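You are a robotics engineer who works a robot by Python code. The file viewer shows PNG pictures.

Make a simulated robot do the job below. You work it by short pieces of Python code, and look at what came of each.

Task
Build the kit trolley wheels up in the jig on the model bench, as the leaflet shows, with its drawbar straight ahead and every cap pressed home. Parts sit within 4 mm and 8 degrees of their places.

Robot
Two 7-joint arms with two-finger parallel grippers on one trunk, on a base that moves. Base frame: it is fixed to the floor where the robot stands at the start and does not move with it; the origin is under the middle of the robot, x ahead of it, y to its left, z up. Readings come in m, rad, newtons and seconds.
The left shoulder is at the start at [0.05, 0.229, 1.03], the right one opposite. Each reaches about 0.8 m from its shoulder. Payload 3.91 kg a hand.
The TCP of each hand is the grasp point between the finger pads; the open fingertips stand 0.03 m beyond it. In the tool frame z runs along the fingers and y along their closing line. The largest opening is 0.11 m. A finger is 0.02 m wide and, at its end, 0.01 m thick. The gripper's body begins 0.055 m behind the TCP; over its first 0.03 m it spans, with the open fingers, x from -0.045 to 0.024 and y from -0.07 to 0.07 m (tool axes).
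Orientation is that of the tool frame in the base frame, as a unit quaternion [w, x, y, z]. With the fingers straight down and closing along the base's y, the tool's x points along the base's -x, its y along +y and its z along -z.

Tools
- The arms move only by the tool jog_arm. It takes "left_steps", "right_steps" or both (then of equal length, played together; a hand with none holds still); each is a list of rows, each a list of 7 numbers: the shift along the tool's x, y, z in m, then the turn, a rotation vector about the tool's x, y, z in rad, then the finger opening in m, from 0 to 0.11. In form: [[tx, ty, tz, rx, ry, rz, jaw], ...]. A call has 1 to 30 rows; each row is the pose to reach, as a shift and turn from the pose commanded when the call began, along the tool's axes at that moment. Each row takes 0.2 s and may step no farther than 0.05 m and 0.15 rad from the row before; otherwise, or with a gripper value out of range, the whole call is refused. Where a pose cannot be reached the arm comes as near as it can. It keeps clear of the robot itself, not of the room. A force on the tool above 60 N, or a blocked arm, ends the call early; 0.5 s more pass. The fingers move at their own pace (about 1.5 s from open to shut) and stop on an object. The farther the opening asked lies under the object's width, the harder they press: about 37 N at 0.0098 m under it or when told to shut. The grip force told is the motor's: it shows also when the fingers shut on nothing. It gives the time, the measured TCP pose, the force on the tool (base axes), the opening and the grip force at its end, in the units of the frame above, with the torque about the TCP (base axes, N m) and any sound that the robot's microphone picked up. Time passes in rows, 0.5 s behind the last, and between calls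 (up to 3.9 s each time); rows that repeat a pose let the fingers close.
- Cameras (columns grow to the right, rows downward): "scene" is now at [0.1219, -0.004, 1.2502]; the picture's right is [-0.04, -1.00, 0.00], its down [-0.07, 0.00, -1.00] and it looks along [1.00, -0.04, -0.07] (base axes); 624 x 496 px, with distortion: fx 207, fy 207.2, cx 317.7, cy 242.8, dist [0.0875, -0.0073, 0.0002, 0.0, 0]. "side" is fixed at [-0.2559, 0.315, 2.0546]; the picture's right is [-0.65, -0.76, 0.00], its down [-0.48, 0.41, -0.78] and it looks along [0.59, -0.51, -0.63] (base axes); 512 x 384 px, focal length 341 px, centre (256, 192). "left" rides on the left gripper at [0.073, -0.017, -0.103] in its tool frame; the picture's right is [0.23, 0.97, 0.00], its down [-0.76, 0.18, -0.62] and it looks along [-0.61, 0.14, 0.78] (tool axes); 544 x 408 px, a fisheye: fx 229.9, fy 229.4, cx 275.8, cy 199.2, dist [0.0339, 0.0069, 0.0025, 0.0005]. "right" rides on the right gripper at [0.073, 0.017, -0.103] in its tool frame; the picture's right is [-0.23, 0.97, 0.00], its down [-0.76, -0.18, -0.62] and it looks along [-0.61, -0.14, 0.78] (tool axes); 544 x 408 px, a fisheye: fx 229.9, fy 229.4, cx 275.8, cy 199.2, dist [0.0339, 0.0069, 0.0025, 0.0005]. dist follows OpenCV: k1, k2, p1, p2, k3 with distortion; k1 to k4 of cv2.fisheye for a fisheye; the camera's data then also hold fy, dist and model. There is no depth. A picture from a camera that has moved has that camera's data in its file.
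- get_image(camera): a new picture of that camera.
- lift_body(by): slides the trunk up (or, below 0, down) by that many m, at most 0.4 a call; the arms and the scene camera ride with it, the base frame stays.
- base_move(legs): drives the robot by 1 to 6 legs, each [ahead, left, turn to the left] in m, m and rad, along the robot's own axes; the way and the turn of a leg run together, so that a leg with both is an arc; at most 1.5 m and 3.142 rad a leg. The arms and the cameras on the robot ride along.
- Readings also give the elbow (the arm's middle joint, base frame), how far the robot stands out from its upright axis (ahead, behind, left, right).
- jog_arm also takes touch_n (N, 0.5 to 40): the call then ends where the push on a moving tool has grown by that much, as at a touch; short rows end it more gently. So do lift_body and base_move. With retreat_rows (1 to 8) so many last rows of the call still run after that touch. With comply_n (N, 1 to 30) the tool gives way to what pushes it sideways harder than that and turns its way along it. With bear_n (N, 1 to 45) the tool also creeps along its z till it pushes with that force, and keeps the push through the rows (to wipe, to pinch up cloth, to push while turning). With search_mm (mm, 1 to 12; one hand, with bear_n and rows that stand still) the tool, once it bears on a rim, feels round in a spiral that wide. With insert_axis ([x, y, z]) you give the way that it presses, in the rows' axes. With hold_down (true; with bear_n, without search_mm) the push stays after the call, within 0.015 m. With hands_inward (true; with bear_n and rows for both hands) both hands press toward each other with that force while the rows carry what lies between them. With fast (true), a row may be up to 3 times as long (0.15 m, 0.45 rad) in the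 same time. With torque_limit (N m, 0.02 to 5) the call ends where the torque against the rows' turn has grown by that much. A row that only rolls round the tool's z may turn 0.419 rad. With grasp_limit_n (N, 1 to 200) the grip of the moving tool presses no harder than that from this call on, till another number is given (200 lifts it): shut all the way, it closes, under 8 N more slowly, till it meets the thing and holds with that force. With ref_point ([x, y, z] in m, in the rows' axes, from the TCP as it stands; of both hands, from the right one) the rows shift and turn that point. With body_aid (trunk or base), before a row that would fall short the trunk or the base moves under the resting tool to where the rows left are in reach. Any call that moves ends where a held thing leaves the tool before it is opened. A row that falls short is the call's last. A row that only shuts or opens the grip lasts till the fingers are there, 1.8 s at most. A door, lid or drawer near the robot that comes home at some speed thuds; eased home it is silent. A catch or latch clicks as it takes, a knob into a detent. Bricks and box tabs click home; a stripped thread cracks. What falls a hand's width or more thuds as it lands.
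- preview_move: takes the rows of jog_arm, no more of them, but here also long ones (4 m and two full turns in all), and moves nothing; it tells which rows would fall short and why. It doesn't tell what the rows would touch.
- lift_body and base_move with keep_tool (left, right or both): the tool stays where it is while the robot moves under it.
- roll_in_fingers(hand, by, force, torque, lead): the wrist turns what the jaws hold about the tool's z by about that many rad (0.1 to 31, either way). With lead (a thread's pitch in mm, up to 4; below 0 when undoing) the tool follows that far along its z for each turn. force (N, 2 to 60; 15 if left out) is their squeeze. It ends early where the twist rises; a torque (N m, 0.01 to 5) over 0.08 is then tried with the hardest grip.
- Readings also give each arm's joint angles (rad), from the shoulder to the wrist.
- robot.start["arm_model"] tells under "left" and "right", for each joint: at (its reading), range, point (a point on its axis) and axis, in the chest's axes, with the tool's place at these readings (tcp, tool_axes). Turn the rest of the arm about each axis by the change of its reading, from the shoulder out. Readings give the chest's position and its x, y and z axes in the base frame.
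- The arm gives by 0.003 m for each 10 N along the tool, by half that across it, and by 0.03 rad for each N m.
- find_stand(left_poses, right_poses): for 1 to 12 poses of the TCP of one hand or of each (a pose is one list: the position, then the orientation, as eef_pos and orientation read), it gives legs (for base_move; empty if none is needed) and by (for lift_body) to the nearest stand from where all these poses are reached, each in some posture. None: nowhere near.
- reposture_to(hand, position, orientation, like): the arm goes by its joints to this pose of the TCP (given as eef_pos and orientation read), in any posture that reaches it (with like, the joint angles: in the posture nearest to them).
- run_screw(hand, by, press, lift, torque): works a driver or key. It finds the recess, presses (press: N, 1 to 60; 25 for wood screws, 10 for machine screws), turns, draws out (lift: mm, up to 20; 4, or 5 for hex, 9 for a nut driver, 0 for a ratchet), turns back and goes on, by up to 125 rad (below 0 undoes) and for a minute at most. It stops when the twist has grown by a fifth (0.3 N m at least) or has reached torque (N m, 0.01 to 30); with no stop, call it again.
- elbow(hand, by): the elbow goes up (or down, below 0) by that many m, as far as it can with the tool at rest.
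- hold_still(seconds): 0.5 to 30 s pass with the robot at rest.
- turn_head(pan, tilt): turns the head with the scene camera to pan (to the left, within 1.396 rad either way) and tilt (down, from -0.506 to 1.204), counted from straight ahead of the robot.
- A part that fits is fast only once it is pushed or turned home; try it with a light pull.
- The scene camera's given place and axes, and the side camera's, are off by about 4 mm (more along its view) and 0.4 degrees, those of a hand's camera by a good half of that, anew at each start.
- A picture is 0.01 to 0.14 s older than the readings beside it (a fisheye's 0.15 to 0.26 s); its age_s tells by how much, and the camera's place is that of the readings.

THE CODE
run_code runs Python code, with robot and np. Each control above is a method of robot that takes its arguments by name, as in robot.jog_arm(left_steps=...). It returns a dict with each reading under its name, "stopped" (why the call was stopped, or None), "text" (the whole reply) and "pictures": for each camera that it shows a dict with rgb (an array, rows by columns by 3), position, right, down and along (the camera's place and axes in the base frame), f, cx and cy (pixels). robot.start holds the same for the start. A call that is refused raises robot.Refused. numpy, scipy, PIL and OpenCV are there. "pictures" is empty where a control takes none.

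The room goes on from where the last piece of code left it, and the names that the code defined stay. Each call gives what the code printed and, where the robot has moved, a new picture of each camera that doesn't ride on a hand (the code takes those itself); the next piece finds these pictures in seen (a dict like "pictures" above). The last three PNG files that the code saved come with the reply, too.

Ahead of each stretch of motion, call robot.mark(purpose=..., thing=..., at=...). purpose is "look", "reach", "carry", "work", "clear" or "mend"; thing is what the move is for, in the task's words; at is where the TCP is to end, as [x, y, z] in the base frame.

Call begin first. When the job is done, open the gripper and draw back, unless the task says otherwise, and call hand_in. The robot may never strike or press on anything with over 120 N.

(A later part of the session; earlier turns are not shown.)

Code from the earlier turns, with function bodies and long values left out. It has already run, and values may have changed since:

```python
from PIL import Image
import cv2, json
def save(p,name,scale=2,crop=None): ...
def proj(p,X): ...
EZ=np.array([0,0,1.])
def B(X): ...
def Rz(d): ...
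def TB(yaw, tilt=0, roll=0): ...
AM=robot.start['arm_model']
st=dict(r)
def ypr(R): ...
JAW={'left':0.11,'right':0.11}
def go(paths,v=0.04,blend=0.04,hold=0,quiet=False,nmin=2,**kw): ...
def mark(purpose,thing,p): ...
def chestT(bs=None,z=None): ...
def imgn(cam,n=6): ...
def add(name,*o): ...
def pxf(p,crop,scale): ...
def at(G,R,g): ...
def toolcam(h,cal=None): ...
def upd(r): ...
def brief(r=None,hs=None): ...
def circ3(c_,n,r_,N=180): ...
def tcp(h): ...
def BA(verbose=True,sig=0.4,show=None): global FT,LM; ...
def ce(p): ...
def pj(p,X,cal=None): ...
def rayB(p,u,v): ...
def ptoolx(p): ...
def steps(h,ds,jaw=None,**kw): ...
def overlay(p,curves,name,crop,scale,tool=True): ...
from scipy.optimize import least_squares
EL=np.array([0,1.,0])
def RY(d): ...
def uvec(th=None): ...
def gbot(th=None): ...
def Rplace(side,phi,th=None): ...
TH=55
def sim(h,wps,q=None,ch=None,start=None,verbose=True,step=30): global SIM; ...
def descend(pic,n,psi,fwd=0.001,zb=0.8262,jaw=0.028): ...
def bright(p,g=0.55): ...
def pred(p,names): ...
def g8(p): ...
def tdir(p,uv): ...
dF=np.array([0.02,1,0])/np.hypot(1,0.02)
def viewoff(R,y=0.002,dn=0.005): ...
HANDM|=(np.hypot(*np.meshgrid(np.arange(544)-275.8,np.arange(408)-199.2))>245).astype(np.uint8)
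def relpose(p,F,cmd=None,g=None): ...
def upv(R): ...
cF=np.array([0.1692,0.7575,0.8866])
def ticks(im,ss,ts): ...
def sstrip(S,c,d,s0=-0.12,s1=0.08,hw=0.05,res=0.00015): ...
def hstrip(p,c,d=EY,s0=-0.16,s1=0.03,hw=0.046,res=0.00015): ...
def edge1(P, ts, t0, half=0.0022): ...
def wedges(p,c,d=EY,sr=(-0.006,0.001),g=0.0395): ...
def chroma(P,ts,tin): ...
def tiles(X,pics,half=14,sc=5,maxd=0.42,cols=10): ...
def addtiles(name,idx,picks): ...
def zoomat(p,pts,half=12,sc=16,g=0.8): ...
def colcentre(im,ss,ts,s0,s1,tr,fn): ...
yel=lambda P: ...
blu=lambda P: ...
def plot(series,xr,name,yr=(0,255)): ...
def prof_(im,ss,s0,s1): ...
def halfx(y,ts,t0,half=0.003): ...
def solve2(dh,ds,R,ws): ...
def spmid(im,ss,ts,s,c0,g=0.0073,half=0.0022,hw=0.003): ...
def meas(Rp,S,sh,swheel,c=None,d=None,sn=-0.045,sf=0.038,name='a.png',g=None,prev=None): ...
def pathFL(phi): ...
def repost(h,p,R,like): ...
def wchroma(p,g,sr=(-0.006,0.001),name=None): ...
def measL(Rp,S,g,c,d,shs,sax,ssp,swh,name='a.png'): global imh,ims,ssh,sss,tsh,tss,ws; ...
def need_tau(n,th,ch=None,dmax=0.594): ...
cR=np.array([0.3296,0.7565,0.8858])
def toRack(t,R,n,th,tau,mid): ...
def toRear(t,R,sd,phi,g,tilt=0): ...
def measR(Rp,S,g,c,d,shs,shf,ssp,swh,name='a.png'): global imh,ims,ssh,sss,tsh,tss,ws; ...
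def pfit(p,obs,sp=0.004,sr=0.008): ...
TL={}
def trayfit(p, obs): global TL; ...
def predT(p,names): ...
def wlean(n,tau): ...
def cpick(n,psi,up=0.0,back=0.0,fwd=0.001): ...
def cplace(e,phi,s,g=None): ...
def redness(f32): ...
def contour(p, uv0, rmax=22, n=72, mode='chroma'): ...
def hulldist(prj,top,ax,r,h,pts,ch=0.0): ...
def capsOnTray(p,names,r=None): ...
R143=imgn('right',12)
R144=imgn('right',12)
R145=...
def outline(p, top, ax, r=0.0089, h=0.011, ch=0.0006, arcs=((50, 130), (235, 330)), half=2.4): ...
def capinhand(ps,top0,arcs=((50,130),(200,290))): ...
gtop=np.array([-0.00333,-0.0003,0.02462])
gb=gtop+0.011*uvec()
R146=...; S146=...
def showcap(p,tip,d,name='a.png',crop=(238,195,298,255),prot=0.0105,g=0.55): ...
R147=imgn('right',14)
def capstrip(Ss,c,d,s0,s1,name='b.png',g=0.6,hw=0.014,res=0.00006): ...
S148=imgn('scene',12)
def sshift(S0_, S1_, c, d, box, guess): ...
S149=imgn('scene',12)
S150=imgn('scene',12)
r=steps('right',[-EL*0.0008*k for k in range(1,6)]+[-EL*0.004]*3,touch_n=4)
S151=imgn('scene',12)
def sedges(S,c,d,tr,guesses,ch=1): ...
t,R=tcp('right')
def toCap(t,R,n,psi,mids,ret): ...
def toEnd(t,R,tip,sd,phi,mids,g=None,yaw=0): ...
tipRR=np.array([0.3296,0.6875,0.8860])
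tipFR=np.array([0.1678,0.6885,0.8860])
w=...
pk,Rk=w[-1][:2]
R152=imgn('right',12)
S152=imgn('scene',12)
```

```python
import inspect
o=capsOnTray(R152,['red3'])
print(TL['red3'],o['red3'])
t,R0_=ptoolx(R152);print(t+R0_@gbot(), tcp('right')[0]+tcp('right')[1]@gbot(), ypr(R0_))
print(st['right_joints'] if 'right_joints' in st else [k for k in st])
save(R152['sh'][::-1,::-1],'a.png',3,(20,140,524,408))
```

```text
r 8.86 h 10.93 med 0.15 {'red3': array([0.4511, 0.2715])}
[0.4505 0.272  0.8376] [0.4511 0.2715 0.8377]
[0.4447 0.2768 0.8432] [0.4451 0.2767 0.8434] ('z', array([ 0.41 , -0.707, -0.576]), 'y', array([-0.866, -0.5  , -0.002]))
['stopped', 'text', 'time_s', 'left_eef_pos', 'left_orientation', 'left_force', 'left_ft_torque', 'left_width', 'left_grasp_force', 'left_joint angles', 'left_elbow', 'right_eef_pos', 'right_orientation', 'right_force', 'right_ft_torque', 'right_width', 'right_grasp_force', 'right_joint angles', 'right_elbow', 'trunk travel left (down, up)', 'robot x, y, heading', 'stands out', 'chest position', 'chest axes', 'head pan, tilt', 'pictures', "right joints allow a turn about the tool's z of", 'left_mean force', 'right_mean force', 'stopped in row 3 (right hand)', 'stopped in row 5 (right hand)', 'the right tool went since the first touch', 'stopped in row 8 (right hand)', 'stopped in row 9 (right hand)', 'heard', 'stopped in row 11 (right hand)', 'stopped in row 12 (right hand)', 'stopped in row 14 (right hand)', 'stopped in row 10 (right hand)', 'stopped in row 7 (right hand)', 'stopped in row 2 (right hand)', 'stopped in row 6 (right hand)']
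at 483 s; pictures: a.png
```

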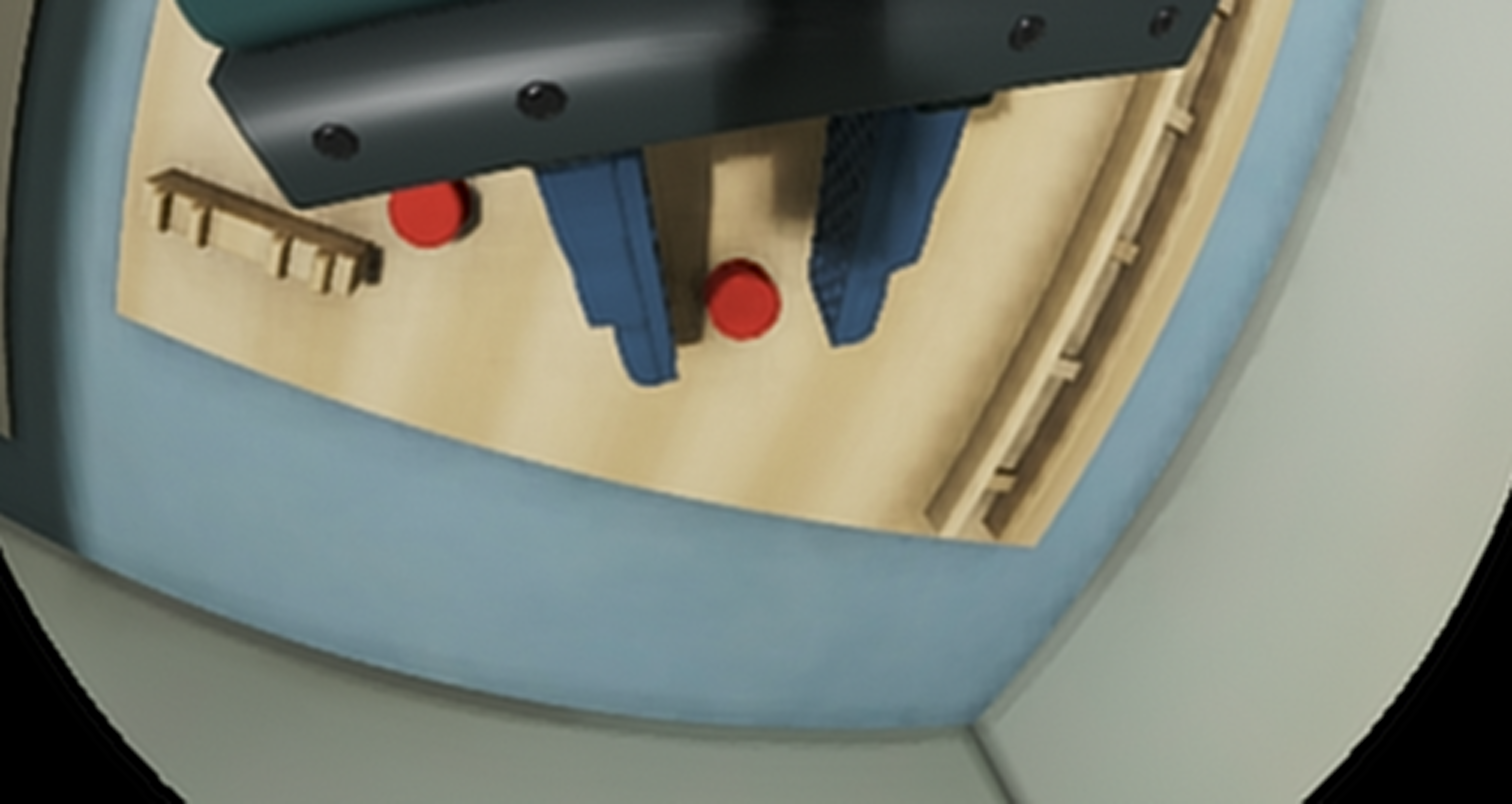

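```python
TL['red3']=LM['red3']=o['red3']
pk,Rk=cpick('red3',-60)
print(np.round(st['right_joint angles'],2), np.array(AM['right']['range']).round(2).tolist())
q1=sim('right',[(pk,Rk)])
tipRR=np.array([0.3296,0.6875,0.886])
for phi in (0,10,20,30,40):
    print(phi,end=' ');sim('right',toEnd(pk,Rk,tipRR,1,phi,[(np.array([0.42,0.45,0.99]),TB(110,-15))]),q=q1,start=(pk,Rk))
print(gb,gtop,TH)
```

```text
[ 0.97  1.5  -2.58  1.06 -2.09  0.62  2.67] [[-1.15, 2.97], [-0.4, 2.57], [-2.57, 2.57], [0.03, 2.51], [-2.86, 2.86], [-2.01, 2.01], [-3.0, 3.0]]
right err 0.0000 {'leaf': 0.037, 'wall': 0.238, 'back': 0.218, 'bench': 0.028, 'obj': 0.012} margin 0.37 dq 0.38 q4 0.94 q6 0.58 q [ 0.55  1.43 -2.2   0.94 -2.01  0.58  2.61] elb [0.21 0.49 1.21]
0 right err 0.0000 {'leaf': 0.042, 'wall': 0.238, 'back': 0.213, 'bench': 0.035, 'obj': 0.019} margin 0.37 dq 0.19 q4 0.97 q6 0.48 q [ 1.39  1.85 -2.18  1.59 -0.58  0.48  1.65] elb [0.17 0.41 1.27]
10 right err 0.0000 {'leaf': 0.042, 'wall': 0.238, 'back': 0.213, 'bench': 0.035, 'obj': 0.019} margin 0.37 dq 0.14 q4 0.97 q6 0.59 q [ 1.38  1.78 -2.18  1.45 -0.44  0.69  1.64] elb [0.19 0.43 1.27]
20 right err 0.0000 {'leaf': 0.042, 'wall': 0.238, 'back': 0.213, 'bench': 0.035, 'obj': 0.019} margin 0.37 dq 0.13 q4 0.97 q6 0.59 q [ 1.31  1.68 -2.18  1.28 -0.27  0.9   1.62] elb [0.2  0.46 1.26]
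30 right err 0.0000 {'leaf': 0.042, 'wall': 0.238, 'back': 0.198, 'bench': 0.035, 'obj': 0.019} margin 0.37 dq 0.13 q4 0.97 q6 0.59 q [ 1.16  1.56 -2.14  1.09 -0.1   1.12  1.62] elb [0.22 0.49 1.25]
40 right err 0.0000 {'leaf': 0.042, 'wall': 0.238, 'back': 0.169, 'bench': 0.035, 'obj': 0.019} margin 0.37 dq 0.14 q4 0.71 q6 0.59 q [ 0.94  1.42 -2.03  0.85  0.03  1.38  1.65] elb [0.22 0.52 1.22]
[-0.0123 -0.0003  0.0309] [-0.0033 -0.0003  0.0246] 55
at 483 s; pictures: none, as the robot has not moved
```

```python
mark('reach','red cap',pk)
r=descend(R152,'red3',-60,fwd=0.001,zb=0.8265,jaw=0.033)
print(np.round(st['right_joint angles'],2))
R153=imgn('right')
t,R0_=ptoolx(R153);print('gbot at',t+R0_@gbot())
o=capsOnTray(R153,['red3'])
top0=(o['red3']-t)@R0_;print('top in tool',top0)
save(R153['sh'][::-1,::-1],'a.png',3,(20,140,524,408))
```

```text
t 484.8 
  right [0.4431 0.2867 0.8554] z [ 0.409 -0.709 -0.575] y [-0.866 -0.5   -0.   ] w 0.0325 g 0.2 F [-0.4  1.   0. ] elb [0.22 0.5  1.21]
[ 0.66  1.4  -2.4   0.91 -1.94  0.53  2.63]
gbot at [0.4529 0.2695 0.8273]
r 9.10 h 10.71 med 0.14 {'red3': array([0.4516, 0.2715])}
top in tool [-0.0046  0.0002  0.0244]
at 485 s; pictures: scene, side, a.png
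```

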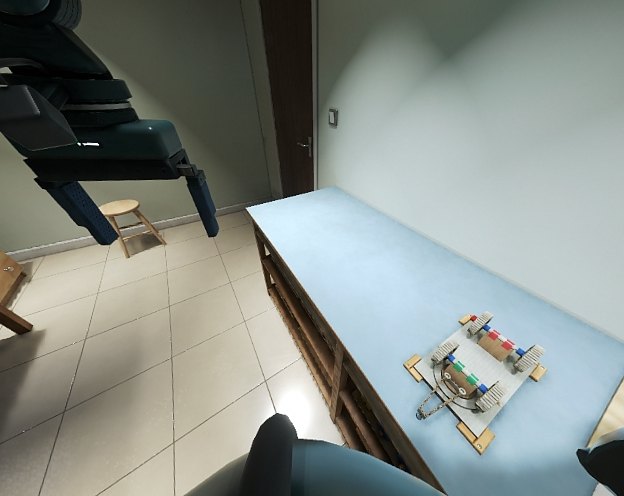

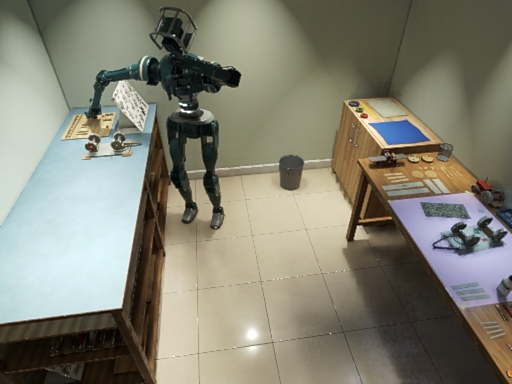

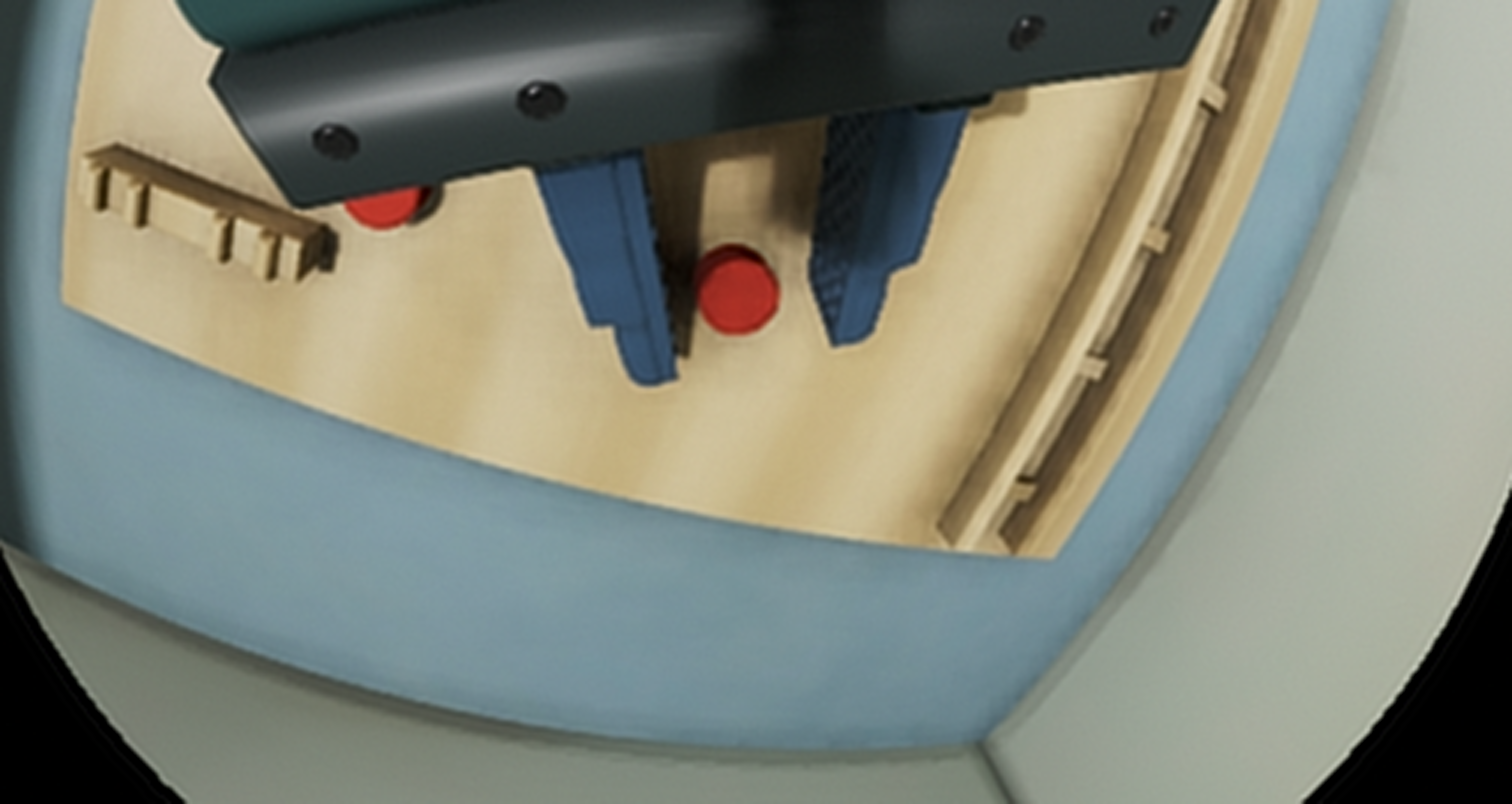

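```python
R153=imgn('right')
t,R0_=ptoolx(R153);print('gbot at',t+R0_@gbot())
o=capsOnTray(R153,['red3'])
top0=(o['red3']-t)@R0_;print('top in tool',top0)
print(capinhand([R153],top0,arcs=((0,360),))[0])
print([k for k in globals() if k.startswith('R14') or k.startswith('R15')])
```

```text
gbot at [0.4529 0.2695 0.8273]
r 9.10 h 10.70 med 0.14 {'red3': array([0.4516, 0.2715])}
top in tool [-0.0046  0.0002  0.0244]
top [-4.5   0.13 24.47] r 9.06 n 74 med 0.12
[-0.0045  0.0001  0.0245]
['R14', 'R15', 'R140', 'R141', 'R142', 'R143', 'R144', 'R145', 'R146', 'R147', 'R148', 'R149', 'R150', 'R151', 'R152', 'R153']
at 485 s; pictures: none, as the robot has not moved
```

```python
r=upd(robot.jog_arm(right_steps=[[-0.0011,0,0,0,0,0,0.028],[-0.0011,0,0,0,0,0,0.0]],grasp_limit_n=15));JAW['right']=0.0;brief(r)
R154=imgn('right')
top1=top0+[0.0011,-0.0002,0]
print(capinhand([R154],top1)[0])
save(R154['sh'][::-1,::-1],'a.png',6,(190,170,350,290))
```

```text
t 486.0 
  right [0.4419 0.288  0.8538] z [ 0.409 -0.71  -0.573] y [-0.866 -0.499  0.001] w 0.0173 g 13.7 F [ 0.2 -0.1  0.4] elb [0.22 0.5  1.21]
top [-3.93 -0.35 24.13] r 9.11 n 34 med 0.06
[-0.0039 -0.0003  0.0241]
at 486 s; pictures: scene, side, a.png
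```

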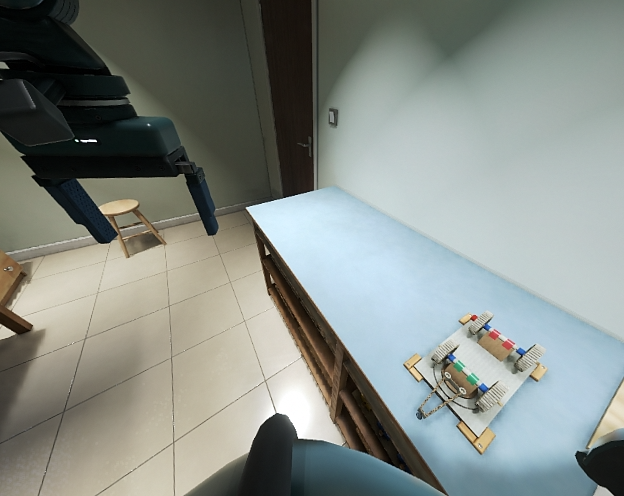

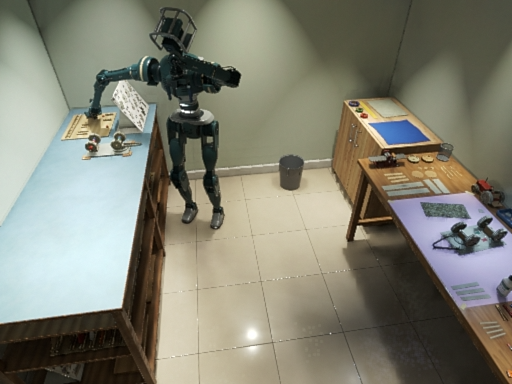

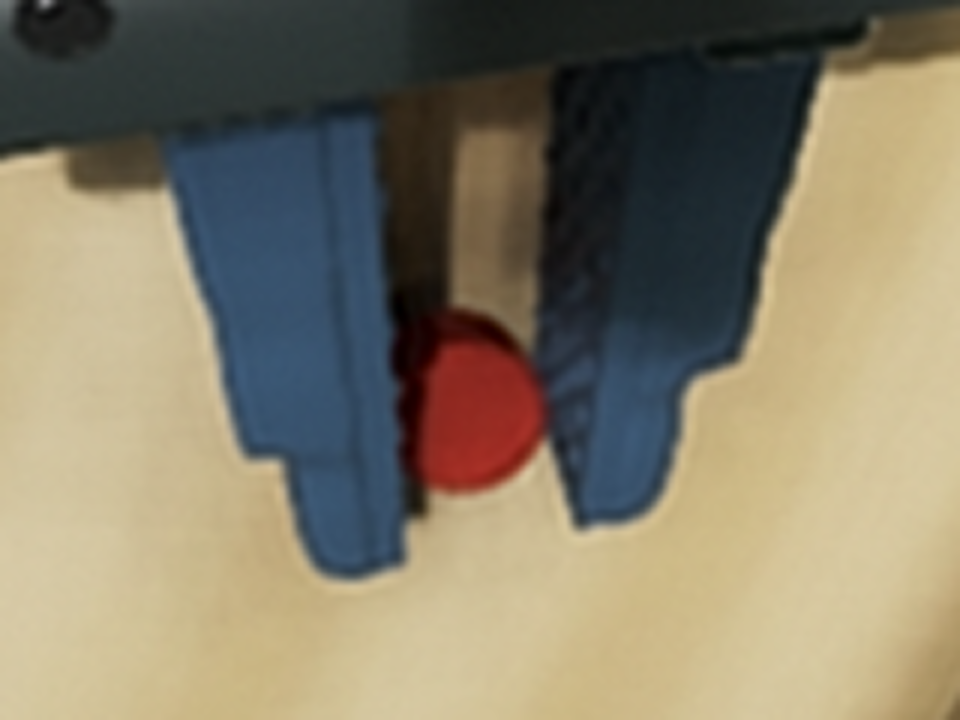

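```python
t,R=ptoolx(R154);print('gbot',t+R@gbot(),'reading',tcp('right')[0]+tcp('right')[1]@gbot())
top,_=capinhand([R154],top1)
cam=toolcam('right');o_=t+R@cam['position'];d_=R@(top-cam['position']);X=o_+d_*(0.8377-o_[2])/d_[2];top2=(X-t)@R;print(X,top2,'axis in tool',(-EZ)@R,uvec())
gtop=top2.copy();gb=gtop+0.011*uvec();print(gb)
t,R=tcp('right')
for phi in (10,20,25):
    print(phi,end=' ');sim('right',toEnd(t,R,tipRR,1,phi,[(np.array([0.42,0.45,0.99]),TB(110,-15))]))
w=toEnd(t,R,tipRR,1,15,[(np.array([0.42,0.45,0.99]),TB(110,-15))])
for p_,R_ in w: print(p_,*ypr(R_))
```

```text
gbot [0.4518 0.2706 0.8254] reading [0.4518 0.2709 0.8257]
top [-3.93 -0.35 24.13] r 9.11 n 34 med 0.06
[0.4506 0.2731 0.8377] [-0.0033 -0.0002  0.023 ] axis in tool [-0.819  -0.001   0.5738] [-0.8192  0.      0.5736]
[-0.0123 -0.0002  0.0293]
10 right err 0.0000 {'leaf': 0.042, 'wall': 0.238, 'back': 0.213, 'bench': 0.034, 'obj': 0.018} margin 0.37 dq 0.16 q4 0.96 q6 0.59 q [ 1.36  1.77 -2.18  1.45 -0.41  0.68  1.62] elb [0.19 0.43 1.27]
20 right err 0.0000 {'leaf': 0.042, 'wall': 0.238, 'back': 0.213, 'bench': 0.034, 'obj': 0.018} margin 0.37 dq 0.14 q4 0.96 q6 0.59 q [ 1.29  1.67 -2.18  1.28 -0.25  0.89  1.61] elb [0.2  0.46 1.26]
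25 right err 0.0000 {'leaf': 0.042, 'wall': 0.238, 'back': 0.212, 'bench': 0.034, 'obj': 0.018} margin 0.37 dq 0.14 q4 0.96 q6 0.59 q [ 1.25  1.61 -2.18  1.19 -0.16  1.    1.6 ] elb [0.21 0.47 1.26]
[0.4419 0.288  0.8938] z [ 0.409 -0.71  -0.573] y [-0.866 -0.499  0.001]
[0.42 0.45 0.99] z [ 0.089 -0.243 -0.966] y [-0.94  -0.342  0.   ]
[0.3433 0.6366 0.9454] z [-0.212  0.574 -0.791] y [-0.966  0.     0.259]
[0.3303 0.6446 0.8971] z [-0.212  0.574 -0.791] y [-0.966  0.     0.259]
[0.3319 0.6706 0.9029] z [-0.212  0.574 -0.791] y [-0.966  0.     0.259]
at 486 s; pictures: none, as the robot has not moved
```

```python
def featsT(p0):
    t0,R0=ptoolx(p0);P=cv2.goodFeaturesToTrack(g8(p0),250,0.005,5,mask=1-HANDM).reshape(-1,2);far=[];near=[];X=[]
    for u,v in P:
        o,d=rayB(p0,u,v);x=o+d*(0.832-o[2])/d[2] if d[2]<-0.02 else None
        if x is None or x[0]<-0.25: far.append((u,v))
        elif 0.24<x[0]<0.62 and 0.1<x[1]<0.56 and np.linalg.norm(x-(t0+R0@gbot()))>0.05: near.append((u,v));X.append(x)
    tc=toolcam(p0['cam'])['position'];Xf=np.array([t0+R0@(tc+1.5*d) for d in tdir(p0,far)]) if far else np.zeros((0,3))
    return dict(p0=p0,far=far,near=near,X=np.array(X),Xf=Xf,t0=t0,R0=R0)
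F=featsT(R153);print(len(F['near']),len(F['far']))
L=relpose(R154,F,None,gbot())
F2=featsT(R152);L2=relpose(R153,F2,None,gbot())
print(R152['tcp'][0],R153['tcp'][0],R154['tcp'][0])
```

```text
82 0
0 78 lead [452.47 269.97 826.76] moved [-0.45  0.44 -0.55] read [-1.1  1.3 -1.6] rot [-1.4 -0.2 -1.1] med 0.18
0 68 lead [453.08 269.04 825.66] moved [  8.41  -7.74 -17.52] read [  7.9  -7.  -16.2] rot [-1.4 -0.7  1.1] med 0.3
[0.4352 0.2937 0.8716] [0.4431 0.2867 0.8554] [0.4419 0.288  0.8538]
at 486 s; pictures: none, as the robot has not moved
```

```python
gtop=np.array([-0.0036,-0.0003,0.0235]);gb=gtop+0.011*uvec()
t,R=tcp('right')
phi=15
w=toEnd(t,R,tipRR,1,phi,[(np.array([0.42,0.45,0.99]),TB(110,-15))])[:-1]
RA=w[-1][1]
mark('carry','red cap to the rear right axle end',at(tipRR+0.0086*EL,RA,gb))
r=go({'right':[(p_,R_,0.0) for p_,R_ in w]},hold=4)
print(np.round(st['right_joint angles'],2))
R155=imgn('right');S155=imgn('scene')
save(R155['sh'][::-1,::-1],'a.png',3,(20,140,524,408))
capstrip([S152,S155],cR,EL,-0.105,0.08,res=0.00012)
```

```text
t 490.7 
  right [0.3336 0.6442 0.896 ] z [-0.212  0.568 -0.795] y [-0.966  0.004  0.26 ] w 0.0173 g 13.4 F [-0.7 -0.6  0.1] elb [0.19 0.44 1.27]
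[ 1.3   1.74 -2.2   1.34 -0.28  0.82  1.54]
at 491 s; pictures: scene, side, a.png, b.png
```

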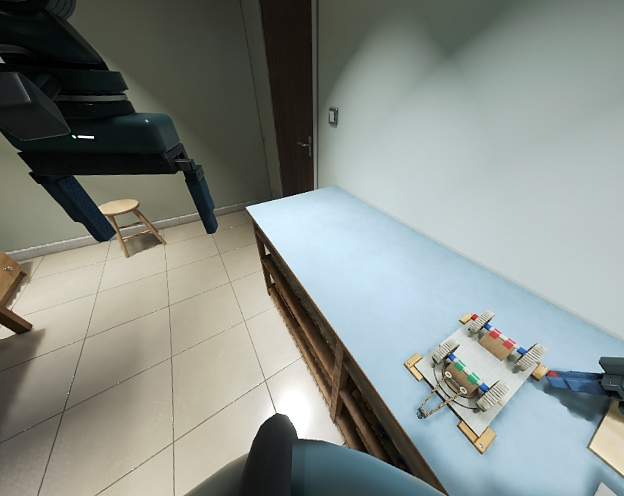

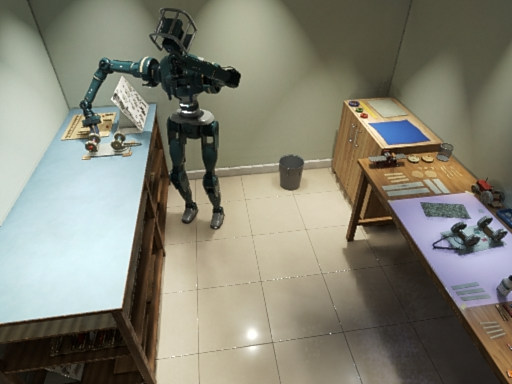

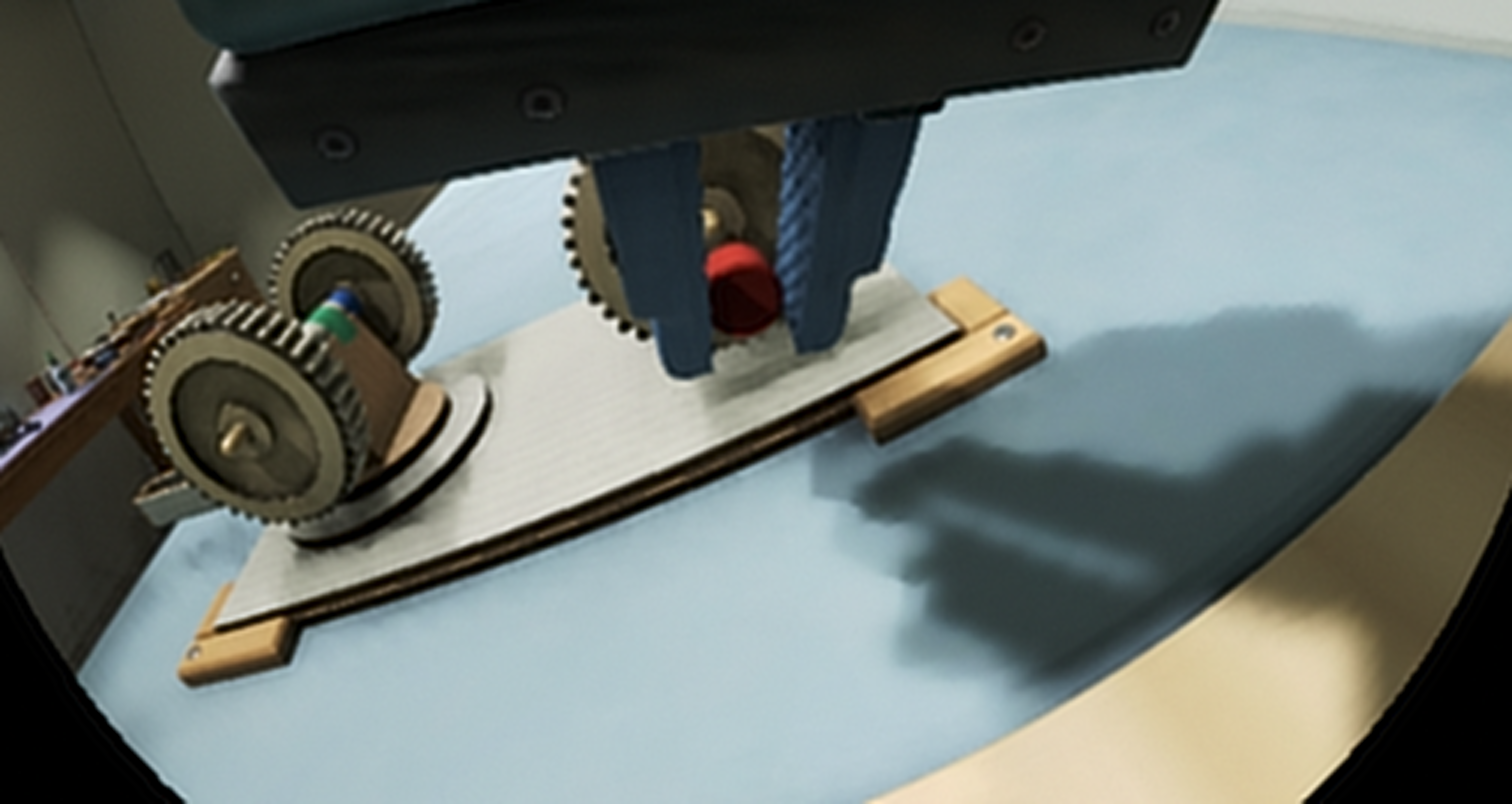

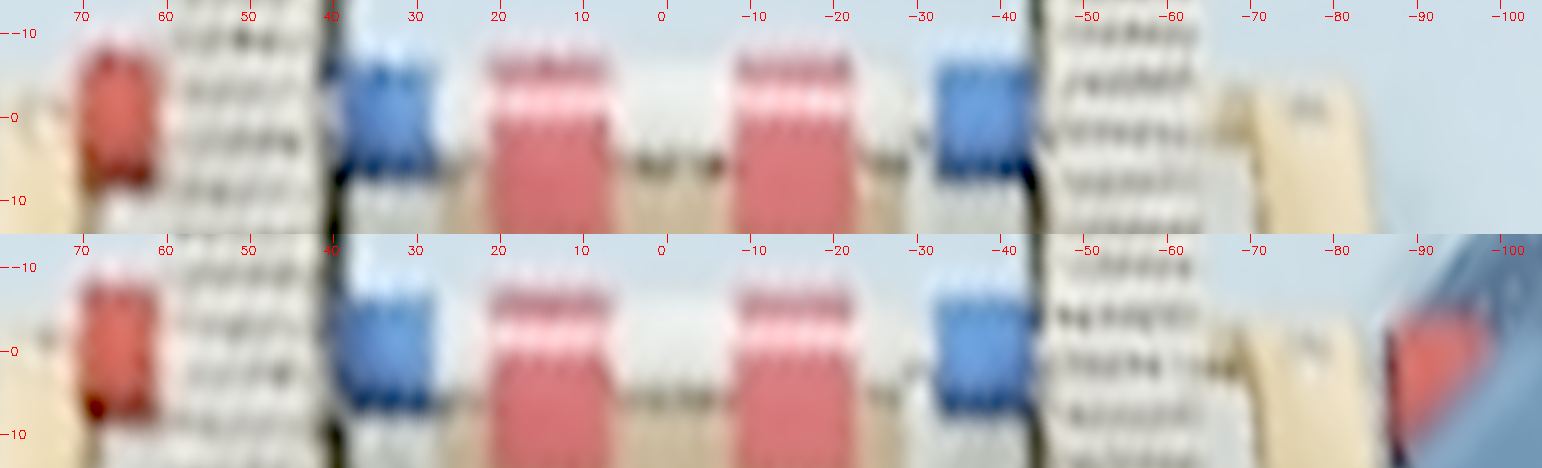

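```python
f=pxf(R155,(20,140),3)
print(pred(R155,['sFR','sBR']) if False else '')
save(R155['sh'][::-1,::-1],'a.png',12,(330,230,380,270))
save(R155['sh'][::-1,::-1],'b.png',12,(65,340,115,380))
print(capinhand([R155],gtop)[0])
```

```text
top [-3.71 -0.85 23.35] r 9.25 n 23 med 0.19
[-0.0037 -0.0008  0.0234]
at 491 s; pictures: a.png, b.png
```

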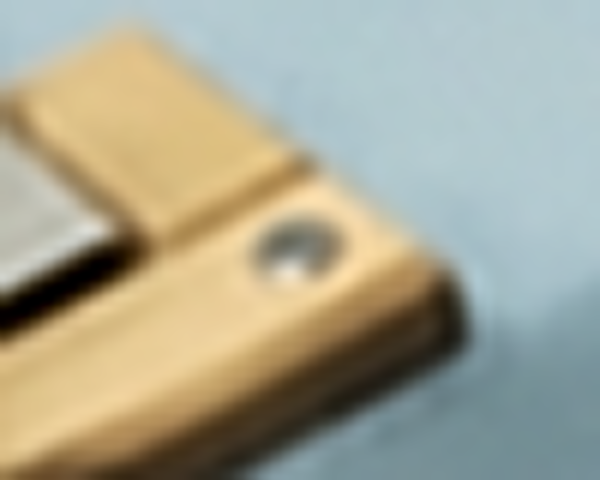

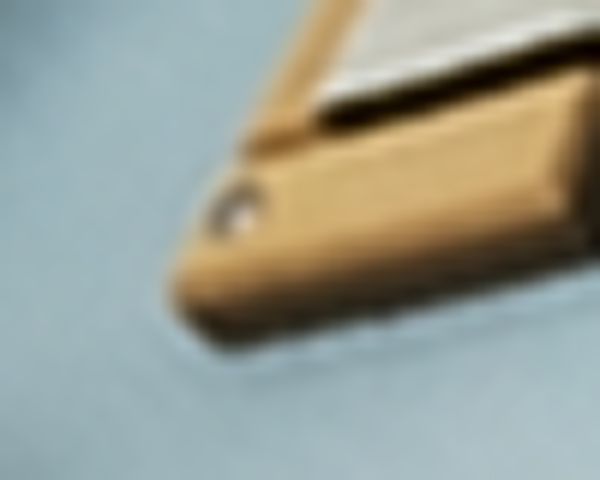

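```python
pred(R155,['sFR','sBR'])
oB=pxf(R155,(330,230),12)(297,251);oF=pxf(R155,(65,340),12)(236,210)
print(oB[1:],pj(R155,LM['sBR']),oF[1:],pj(R155,LM['sFR']))
add('sBR',oB);add('sFR',oF);BA(verbose=False);print(R155['ex']*1000)
showcap(R155,tipRR,EL,prot=0.007)
capstrip([S155],cR,EL,-0.110,-0.04,res=0.00005,hw=0.018)
```

```text
sFR 192 652
sBR 1001 332
(188.70833333333331, 156.54166666666666) [[189.601  156.6574]] (458.7916666666667, 49.958333333333314) [[459.3199  50.0019]]
[ 0.3381  0.0332  0.0985 -0.0774  1.596  -0.1197]
lead [0.3291 0.6721 0.8783] axis [-0.0002  1.     -0.0071] reading [0.3295 0.6715 0.8791]
at 491 s; pictures: a.png, b.png
```

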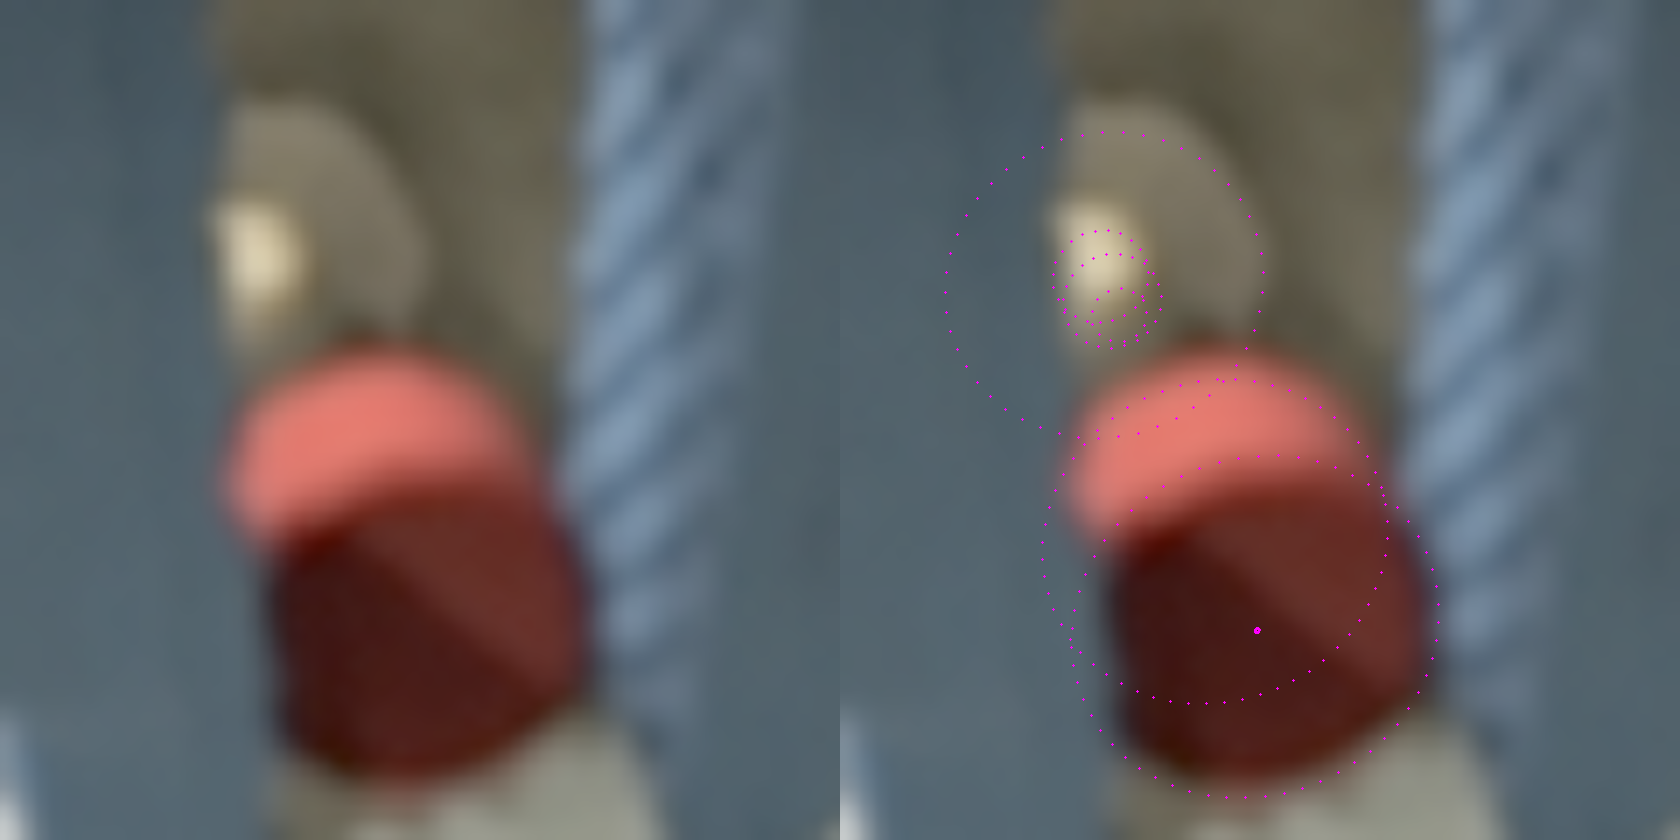

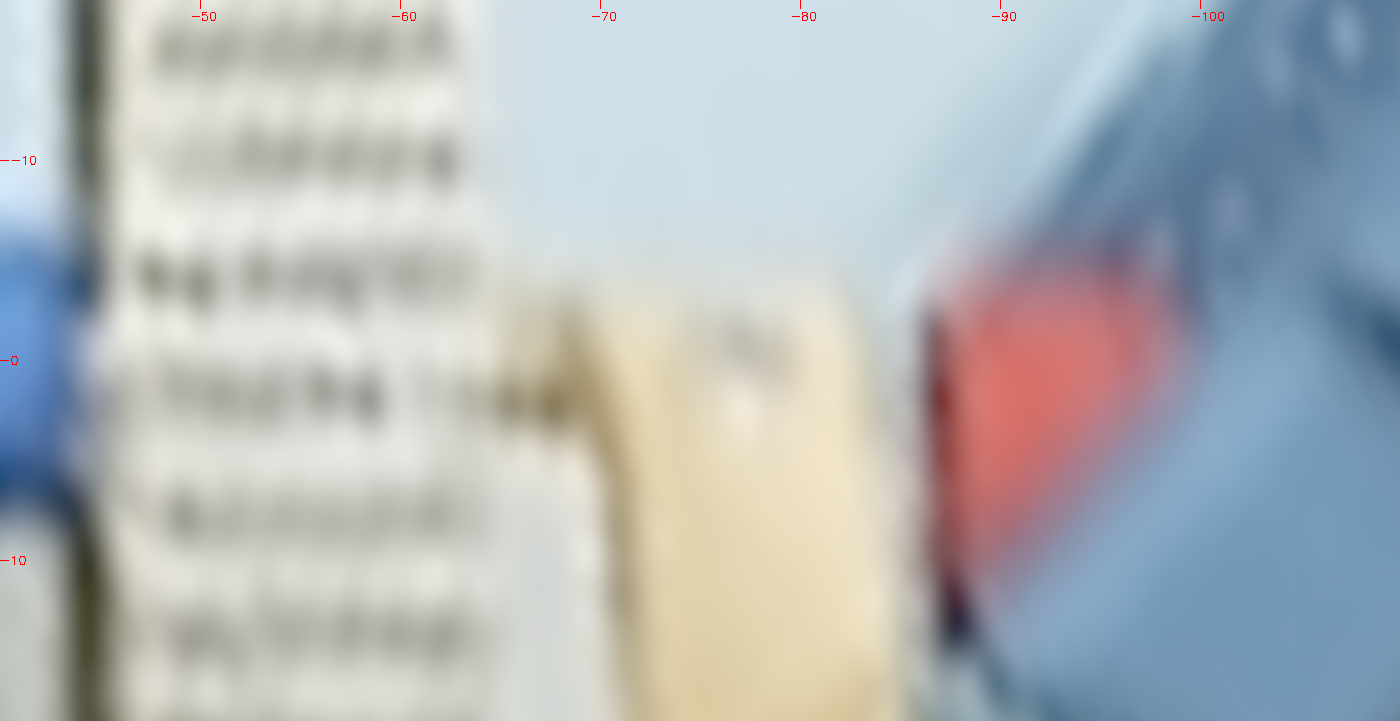

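```python
ims=[]
for p in (R143,R144,R145,R154,R155):
    a=bright(p,0.55)['sh'] if isinstance(bright(p,0.55),dict) else None
    im=overlay(bright(p,0.55),[],None,(243,212,293,258),7,tool=False);ims.append(im)
    print(p['tcp'][0],p.get('w'))
Image.fromarray(np.hstack(ims)).save('a.png')
```

```text
[0.4885 0.3679 0.8553] None
[0.4885 0.3679 0.8552] None
[0.4589 0.4272 0.9854] None
[0.4419 0.288  0.8538] None
[0.3336 0.6442 0.896 ] None
at 491 s; pictures: a.png
```

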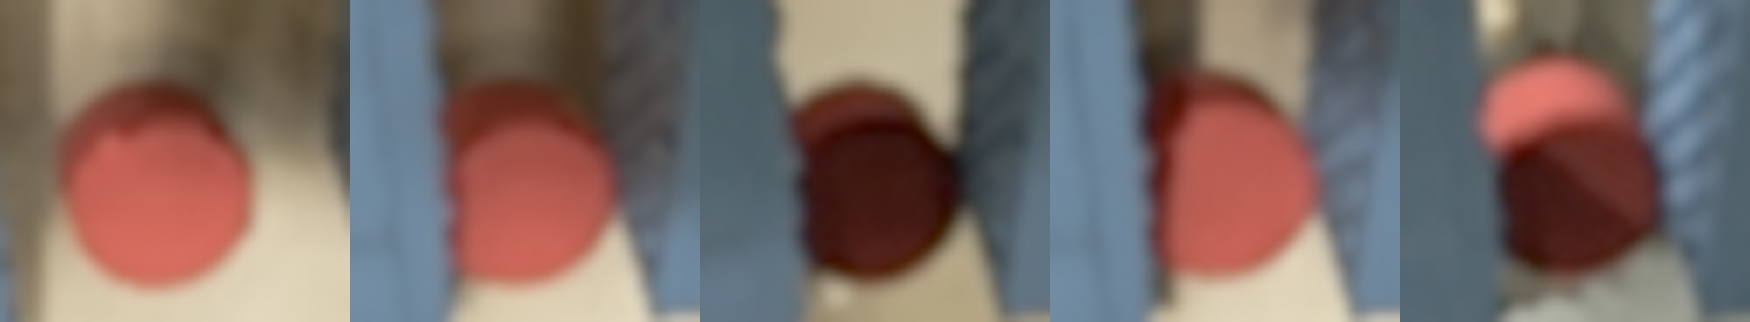

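```python
ims=[]
for p in (R145,R146,R147,R154,R155):
    im=overlay(bright(p,0.7),[],None,(243,212,293,258),7,tool=False);ims.append(im);print(p['tcp'][0])
Image.fromarray(np.hstack(ims)).save('a.png')
cam=toolcam('right');v_=np.cross([0,1,0],uvec())
c0=proj(cam,gtop)[0];c1=proj(cam,gtop+0.011*uvec())[0];n_=(c1-c0)/np.linalg.norm(c1-c0);print(c0,c1,n_,v_)
s=np.arange(-18,24.01,1.0)
for nm,p in (('144',R144),('145',R145),('146',R146),('147',R147),('154',R154),('155',R155)):
    P=cv2.remap(p['f32'].astype(np.float32),(c0[0]+s*n_[0]).astype(np.float32)[None],(c0[1]+s*n_[1]).astype(np.float32)[None],cv2.INTER_CUBIC)[0]
    print(nm,'R',' '.join('%3d'%x for x in P[:,0]));print(nm,'G',' '.join('%3d'%x for x in P[:,1]))
print('      ',' '.join('%3d'%x for x in s))
```

```text
[0.4589 0.4272 0.9854]
[0.3262 0.8672 0.8974]
[0.3251 0.8558 0.9044]
[0.4419 0.288  0.8538]
[0.3336 0.6442 0.896 ]
[275.7065 167.4618] [278.6109 173.5828] [0.4287 0.9035] [ 0.5736 -0.      0.8192]
144 R 197 196 195 195 192 180 166 163 168 170 169 167 165 162 158 154 150 146 143 139 134 128 122 118 115 115 110  97  79  62  52  48  47  46  45  44  41  37  33  31  33  37  41
144 G 177 176 174 171 156 122  80  54  48  48  47  47  46  45  44  43  42  41  40  40  38  36  34  32  32  32  31  26  18  12  10  10  10  10  12  17  22  24  24  23  24  27  30
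145 R 137 136 136 136 130 105  70  40  30  30  29  27  26  25  23  22  22  22  21  21  20  20  19  19  19  19  18  17  18  26  36  42  43  42  52  83 118 139 146 146 144 145 144
145 G 117 117 117 116 108  82  45  14   5   5   5   4   4   4   3   3   3   3   3   3   3   3   2   2   3   3   2   1   1   3   7   9   9  11  25  62 100 123 130 130 128 128 126
146 R  54  55  55  56  61  60  49  35  29  28  27  26  25  25  24  23  24  23  23  22  21  19  19  18  18  17  17  17  19  26  33  38  40  40  39  38  38  39  39  39  43  51  58
146 G  56  56  55  54  52  42  26  10   6   6   6   6   6   5   5   4   5   5   5   5   4   4   3   3   3   3   3   2   2   4   7   8   9   9  10  17  25  32  36  37  40  47  54
147 R  13  13  17  23  32  39  40  35  31  30  28  26  24  23  23  22  21  22  22  20  19  17  16  15  14  14  14  15  18  24  30  34  35  35  33  29  23  17  15  14  14  14  15
147 G  13  12  15  17  18  19  15   9   7   7   6   6   5   5   5   4   4   5   5   5   4   3   3   3   2   2   2   2   2   3   6   7   7   7   8   9  10  12  13  14  14  14  16
154 R 202 202 201 199 198 190 171 151 146 155 162 162 161 158 155 152 150 149 148 147 146 146 144 143 142 142 141 138 128 108  86  59  42  32  29  27  24  22  18  16  16  17  20
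154 G 185 184 184 182 178 161 124  77  48  43  45  45  45  44  43  43  43  42  42  41  41  41  40  40  40  41  41  41  38  30  20  10   5   2   2   3   5   8   9  10  10  11  15
155 R 101 101  97  87  78  71  61  45  32  29  29  28  27  26  26  25  25  25  26  26  26  26  28  31  35  39  43  53  81 121 159 190 205 208 208 203 182 143  95  66  58  63  76
155 G 103 103  98  88  76  63  47  26   9   5   5   5   5   5   5   4   4   5   5   4   4   3   4   5   8   9   8   8  17  33  48  62  67  67  67  68  65  56  47  45  49  56  65
       -18 -17 -16 -15 -14 -13 -12 -11 -10  -9  -8  -7  -6  -5  -4  -3  -2  -1   0   1   2   3   4   5   6   7   8   9  10  11  12  13  14  15  16  17  18  19  20  21  22  23  24
at 491 s; pictures: a.png
```

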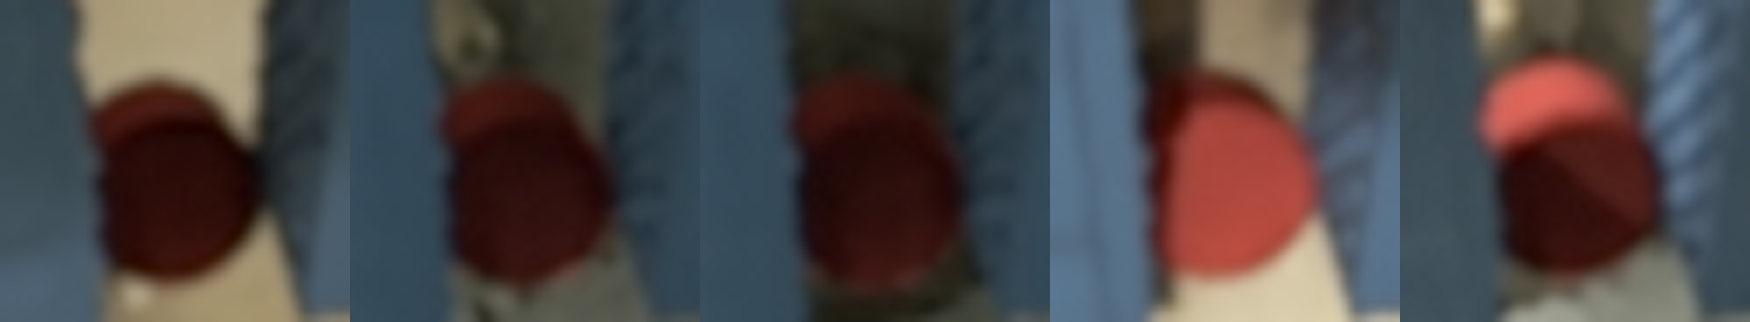

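```python
def redge(p,top,ax,arcs,chan,half=3.0,r=0.0089,h=0.011,ch=0.0008,minc=25):
    cam=toolcam('right');X=np.vstack([circ3(top,ax,r-ch,144),circ3(top+ch*ax,ax,r,144),circ3(top+h*ax,ax,r,144)]);uv=proj(cam,X);im=p['f32'].astype(np.float32)@np.array(chan,np.float32);out=[]
    for a0,a1 in arcs:
        for th in np.radians(np.arange(a0,a1,4.)):
            n=np.array([np.cos(th),np.sin(th)]);c=uv[np.argmax(uv@n)];s=np.arange(-half,half+.01,0.1)
            for it in range(3):
                P=cv2.remap(im,(c[0]+s*n[0]).astype(np.float32)[None],(c[1]+s*n[1]).astype(np.float32)[None],cv2.INTER_CUBIC)[0];z=(P-P[0])/(P[-1]-P[0]+1e-6);k=max(1,np.argmax(z>0.5))
                c=c+n*np.interp(0.5,z[k-1:k+1],s[k-1:k+1])
            if abs(P[-1]-P[0])>minc: out.append(c)
    return np.array(out)
RG=(1,-1,0)
def capfit(p,top0,pts,fixr=0.0089,sp=3.0):
    cam=toolcam('right');ray_=top0-cam['position'];ray_/=np.linalg.norm(ray_)
    s=least_squares(lambda x:np.r_[hulldist(lambda X:proj(cam,X),x[:3],uvec(x[3]),fixr,0.011,pts,0.0008)-x[4],(x[:3]-top0)@ray_/0.001,(x[3]-55)/sp*0.3,x[4]/0.5*0.3],np.r_[top0,55,0],x_scale=[1e-3]*3+[1,1],loss='soft_l1',f_scale=0.3)
    x=s.x;print('top',(x[:3]*1e3).round(2),'th %.1f bias %.2f'%(x[3],x[4]),'lead',((x[:3]+0.011*uvec(x[3]))*1e3).round(2),'med',np.median(abs(s.fun)).round(2),len(pts));return x
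old=np.array([-0.0033,-0.0003,0.0246])
for nm,p,t0 in (('143',R143,old),('144',R144,old),('145',R145,old),('146',R146,old),('153',R153,top0),('154',R154,gtop),('155',R155,gtop)):
    for chan in (RG,):
        pts=redge(p,t0,uvec(),((45,130),(200,290)),chan,minc=10);print(nm,end=' ');capfit(p,t0,pts)
print(gb*1e3,(old+0.011*uvec())*1e3)
```

```text
143 top [-4.32  1.12 24.18] th 41.9 bias 0.39 lead [-11.66   1.12  32.36] med 0.2 45
144 top [-4.13 -0.08 24.14] th 45.4 bias 0.49 lead [-11.96  -0.08  31.86] med 0.11 45
145 top [-1.75 -0.15 25.49] th 55.0 bias 1.53 lead [-10.77  -0.15  31.79] med 0.12 20
146 top [-3.91 -0.57 24.19] th 45.5 bias 1.00 lead [-11.76  -0.57  31.9 ] med 0.2 45
153 top [-5.32  0.82 24.08] th 39.6 bias 0.05 lead [-12.33   0.82  32.56] med 0.48 45
154 top [-4.7   0.17 22.89] th 41.2 bias 0.57 lead [-11.94   0.17  31.17] med 0.34 45
155 top [-3.43  0.15 23.64] th 55.9 bias 0.94 lead [-12.54   0.15  29.81] med 0.27 45
[-12.6107  -0.3     29.8093] [-12.3107  -0.3     30.9093]
at 491 s; pictures: none, as the robot has not moved
```

```python
t,R=ptoolx(R155);lead=t+R@gb
def stq(S,X,c=cR,d=EL):
    im,ss,ts,w=sstrip(S,c,d,s0=-0.01,s1=0.01,hw=0.01,res=0.001)
    O=B(ce(S)['position']);n=np.cross(d,w);V=X-O;Y=O+V*((c-O)@n)/(V@n);return np.array([(Y-c)@d,(Y-c)@w])*1e3,w
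print(stq(S155,lead),stq(S155,tipRR)[0],B(ce(S155)['position']))
S155b=imgn('scene',24)
capstrip([S155b],cR,EL,-0.110,-0.025,res=0.00006,hw=0.018,g=1.0)
R155b=imgn('right',24);R155b['ex']=R155['ex']
showcap(R155b,tipRR,EL,prot=0.0105,g=0.8,crop=(238,195,298,255))
```

```text
(array([-83.9353,   5.7493]), array([-0.6897,  0.    , -0.7241])) [-69.0101  -0.1448] [-0.2427  0.7453  1.4309]
lead [0.3291 0.6721 0.8783] axis [-0.0002  1.     -0.0071] reading [0.3295 0.6715 0.8791]
at 491 s; pictures: b.png, a.png
```

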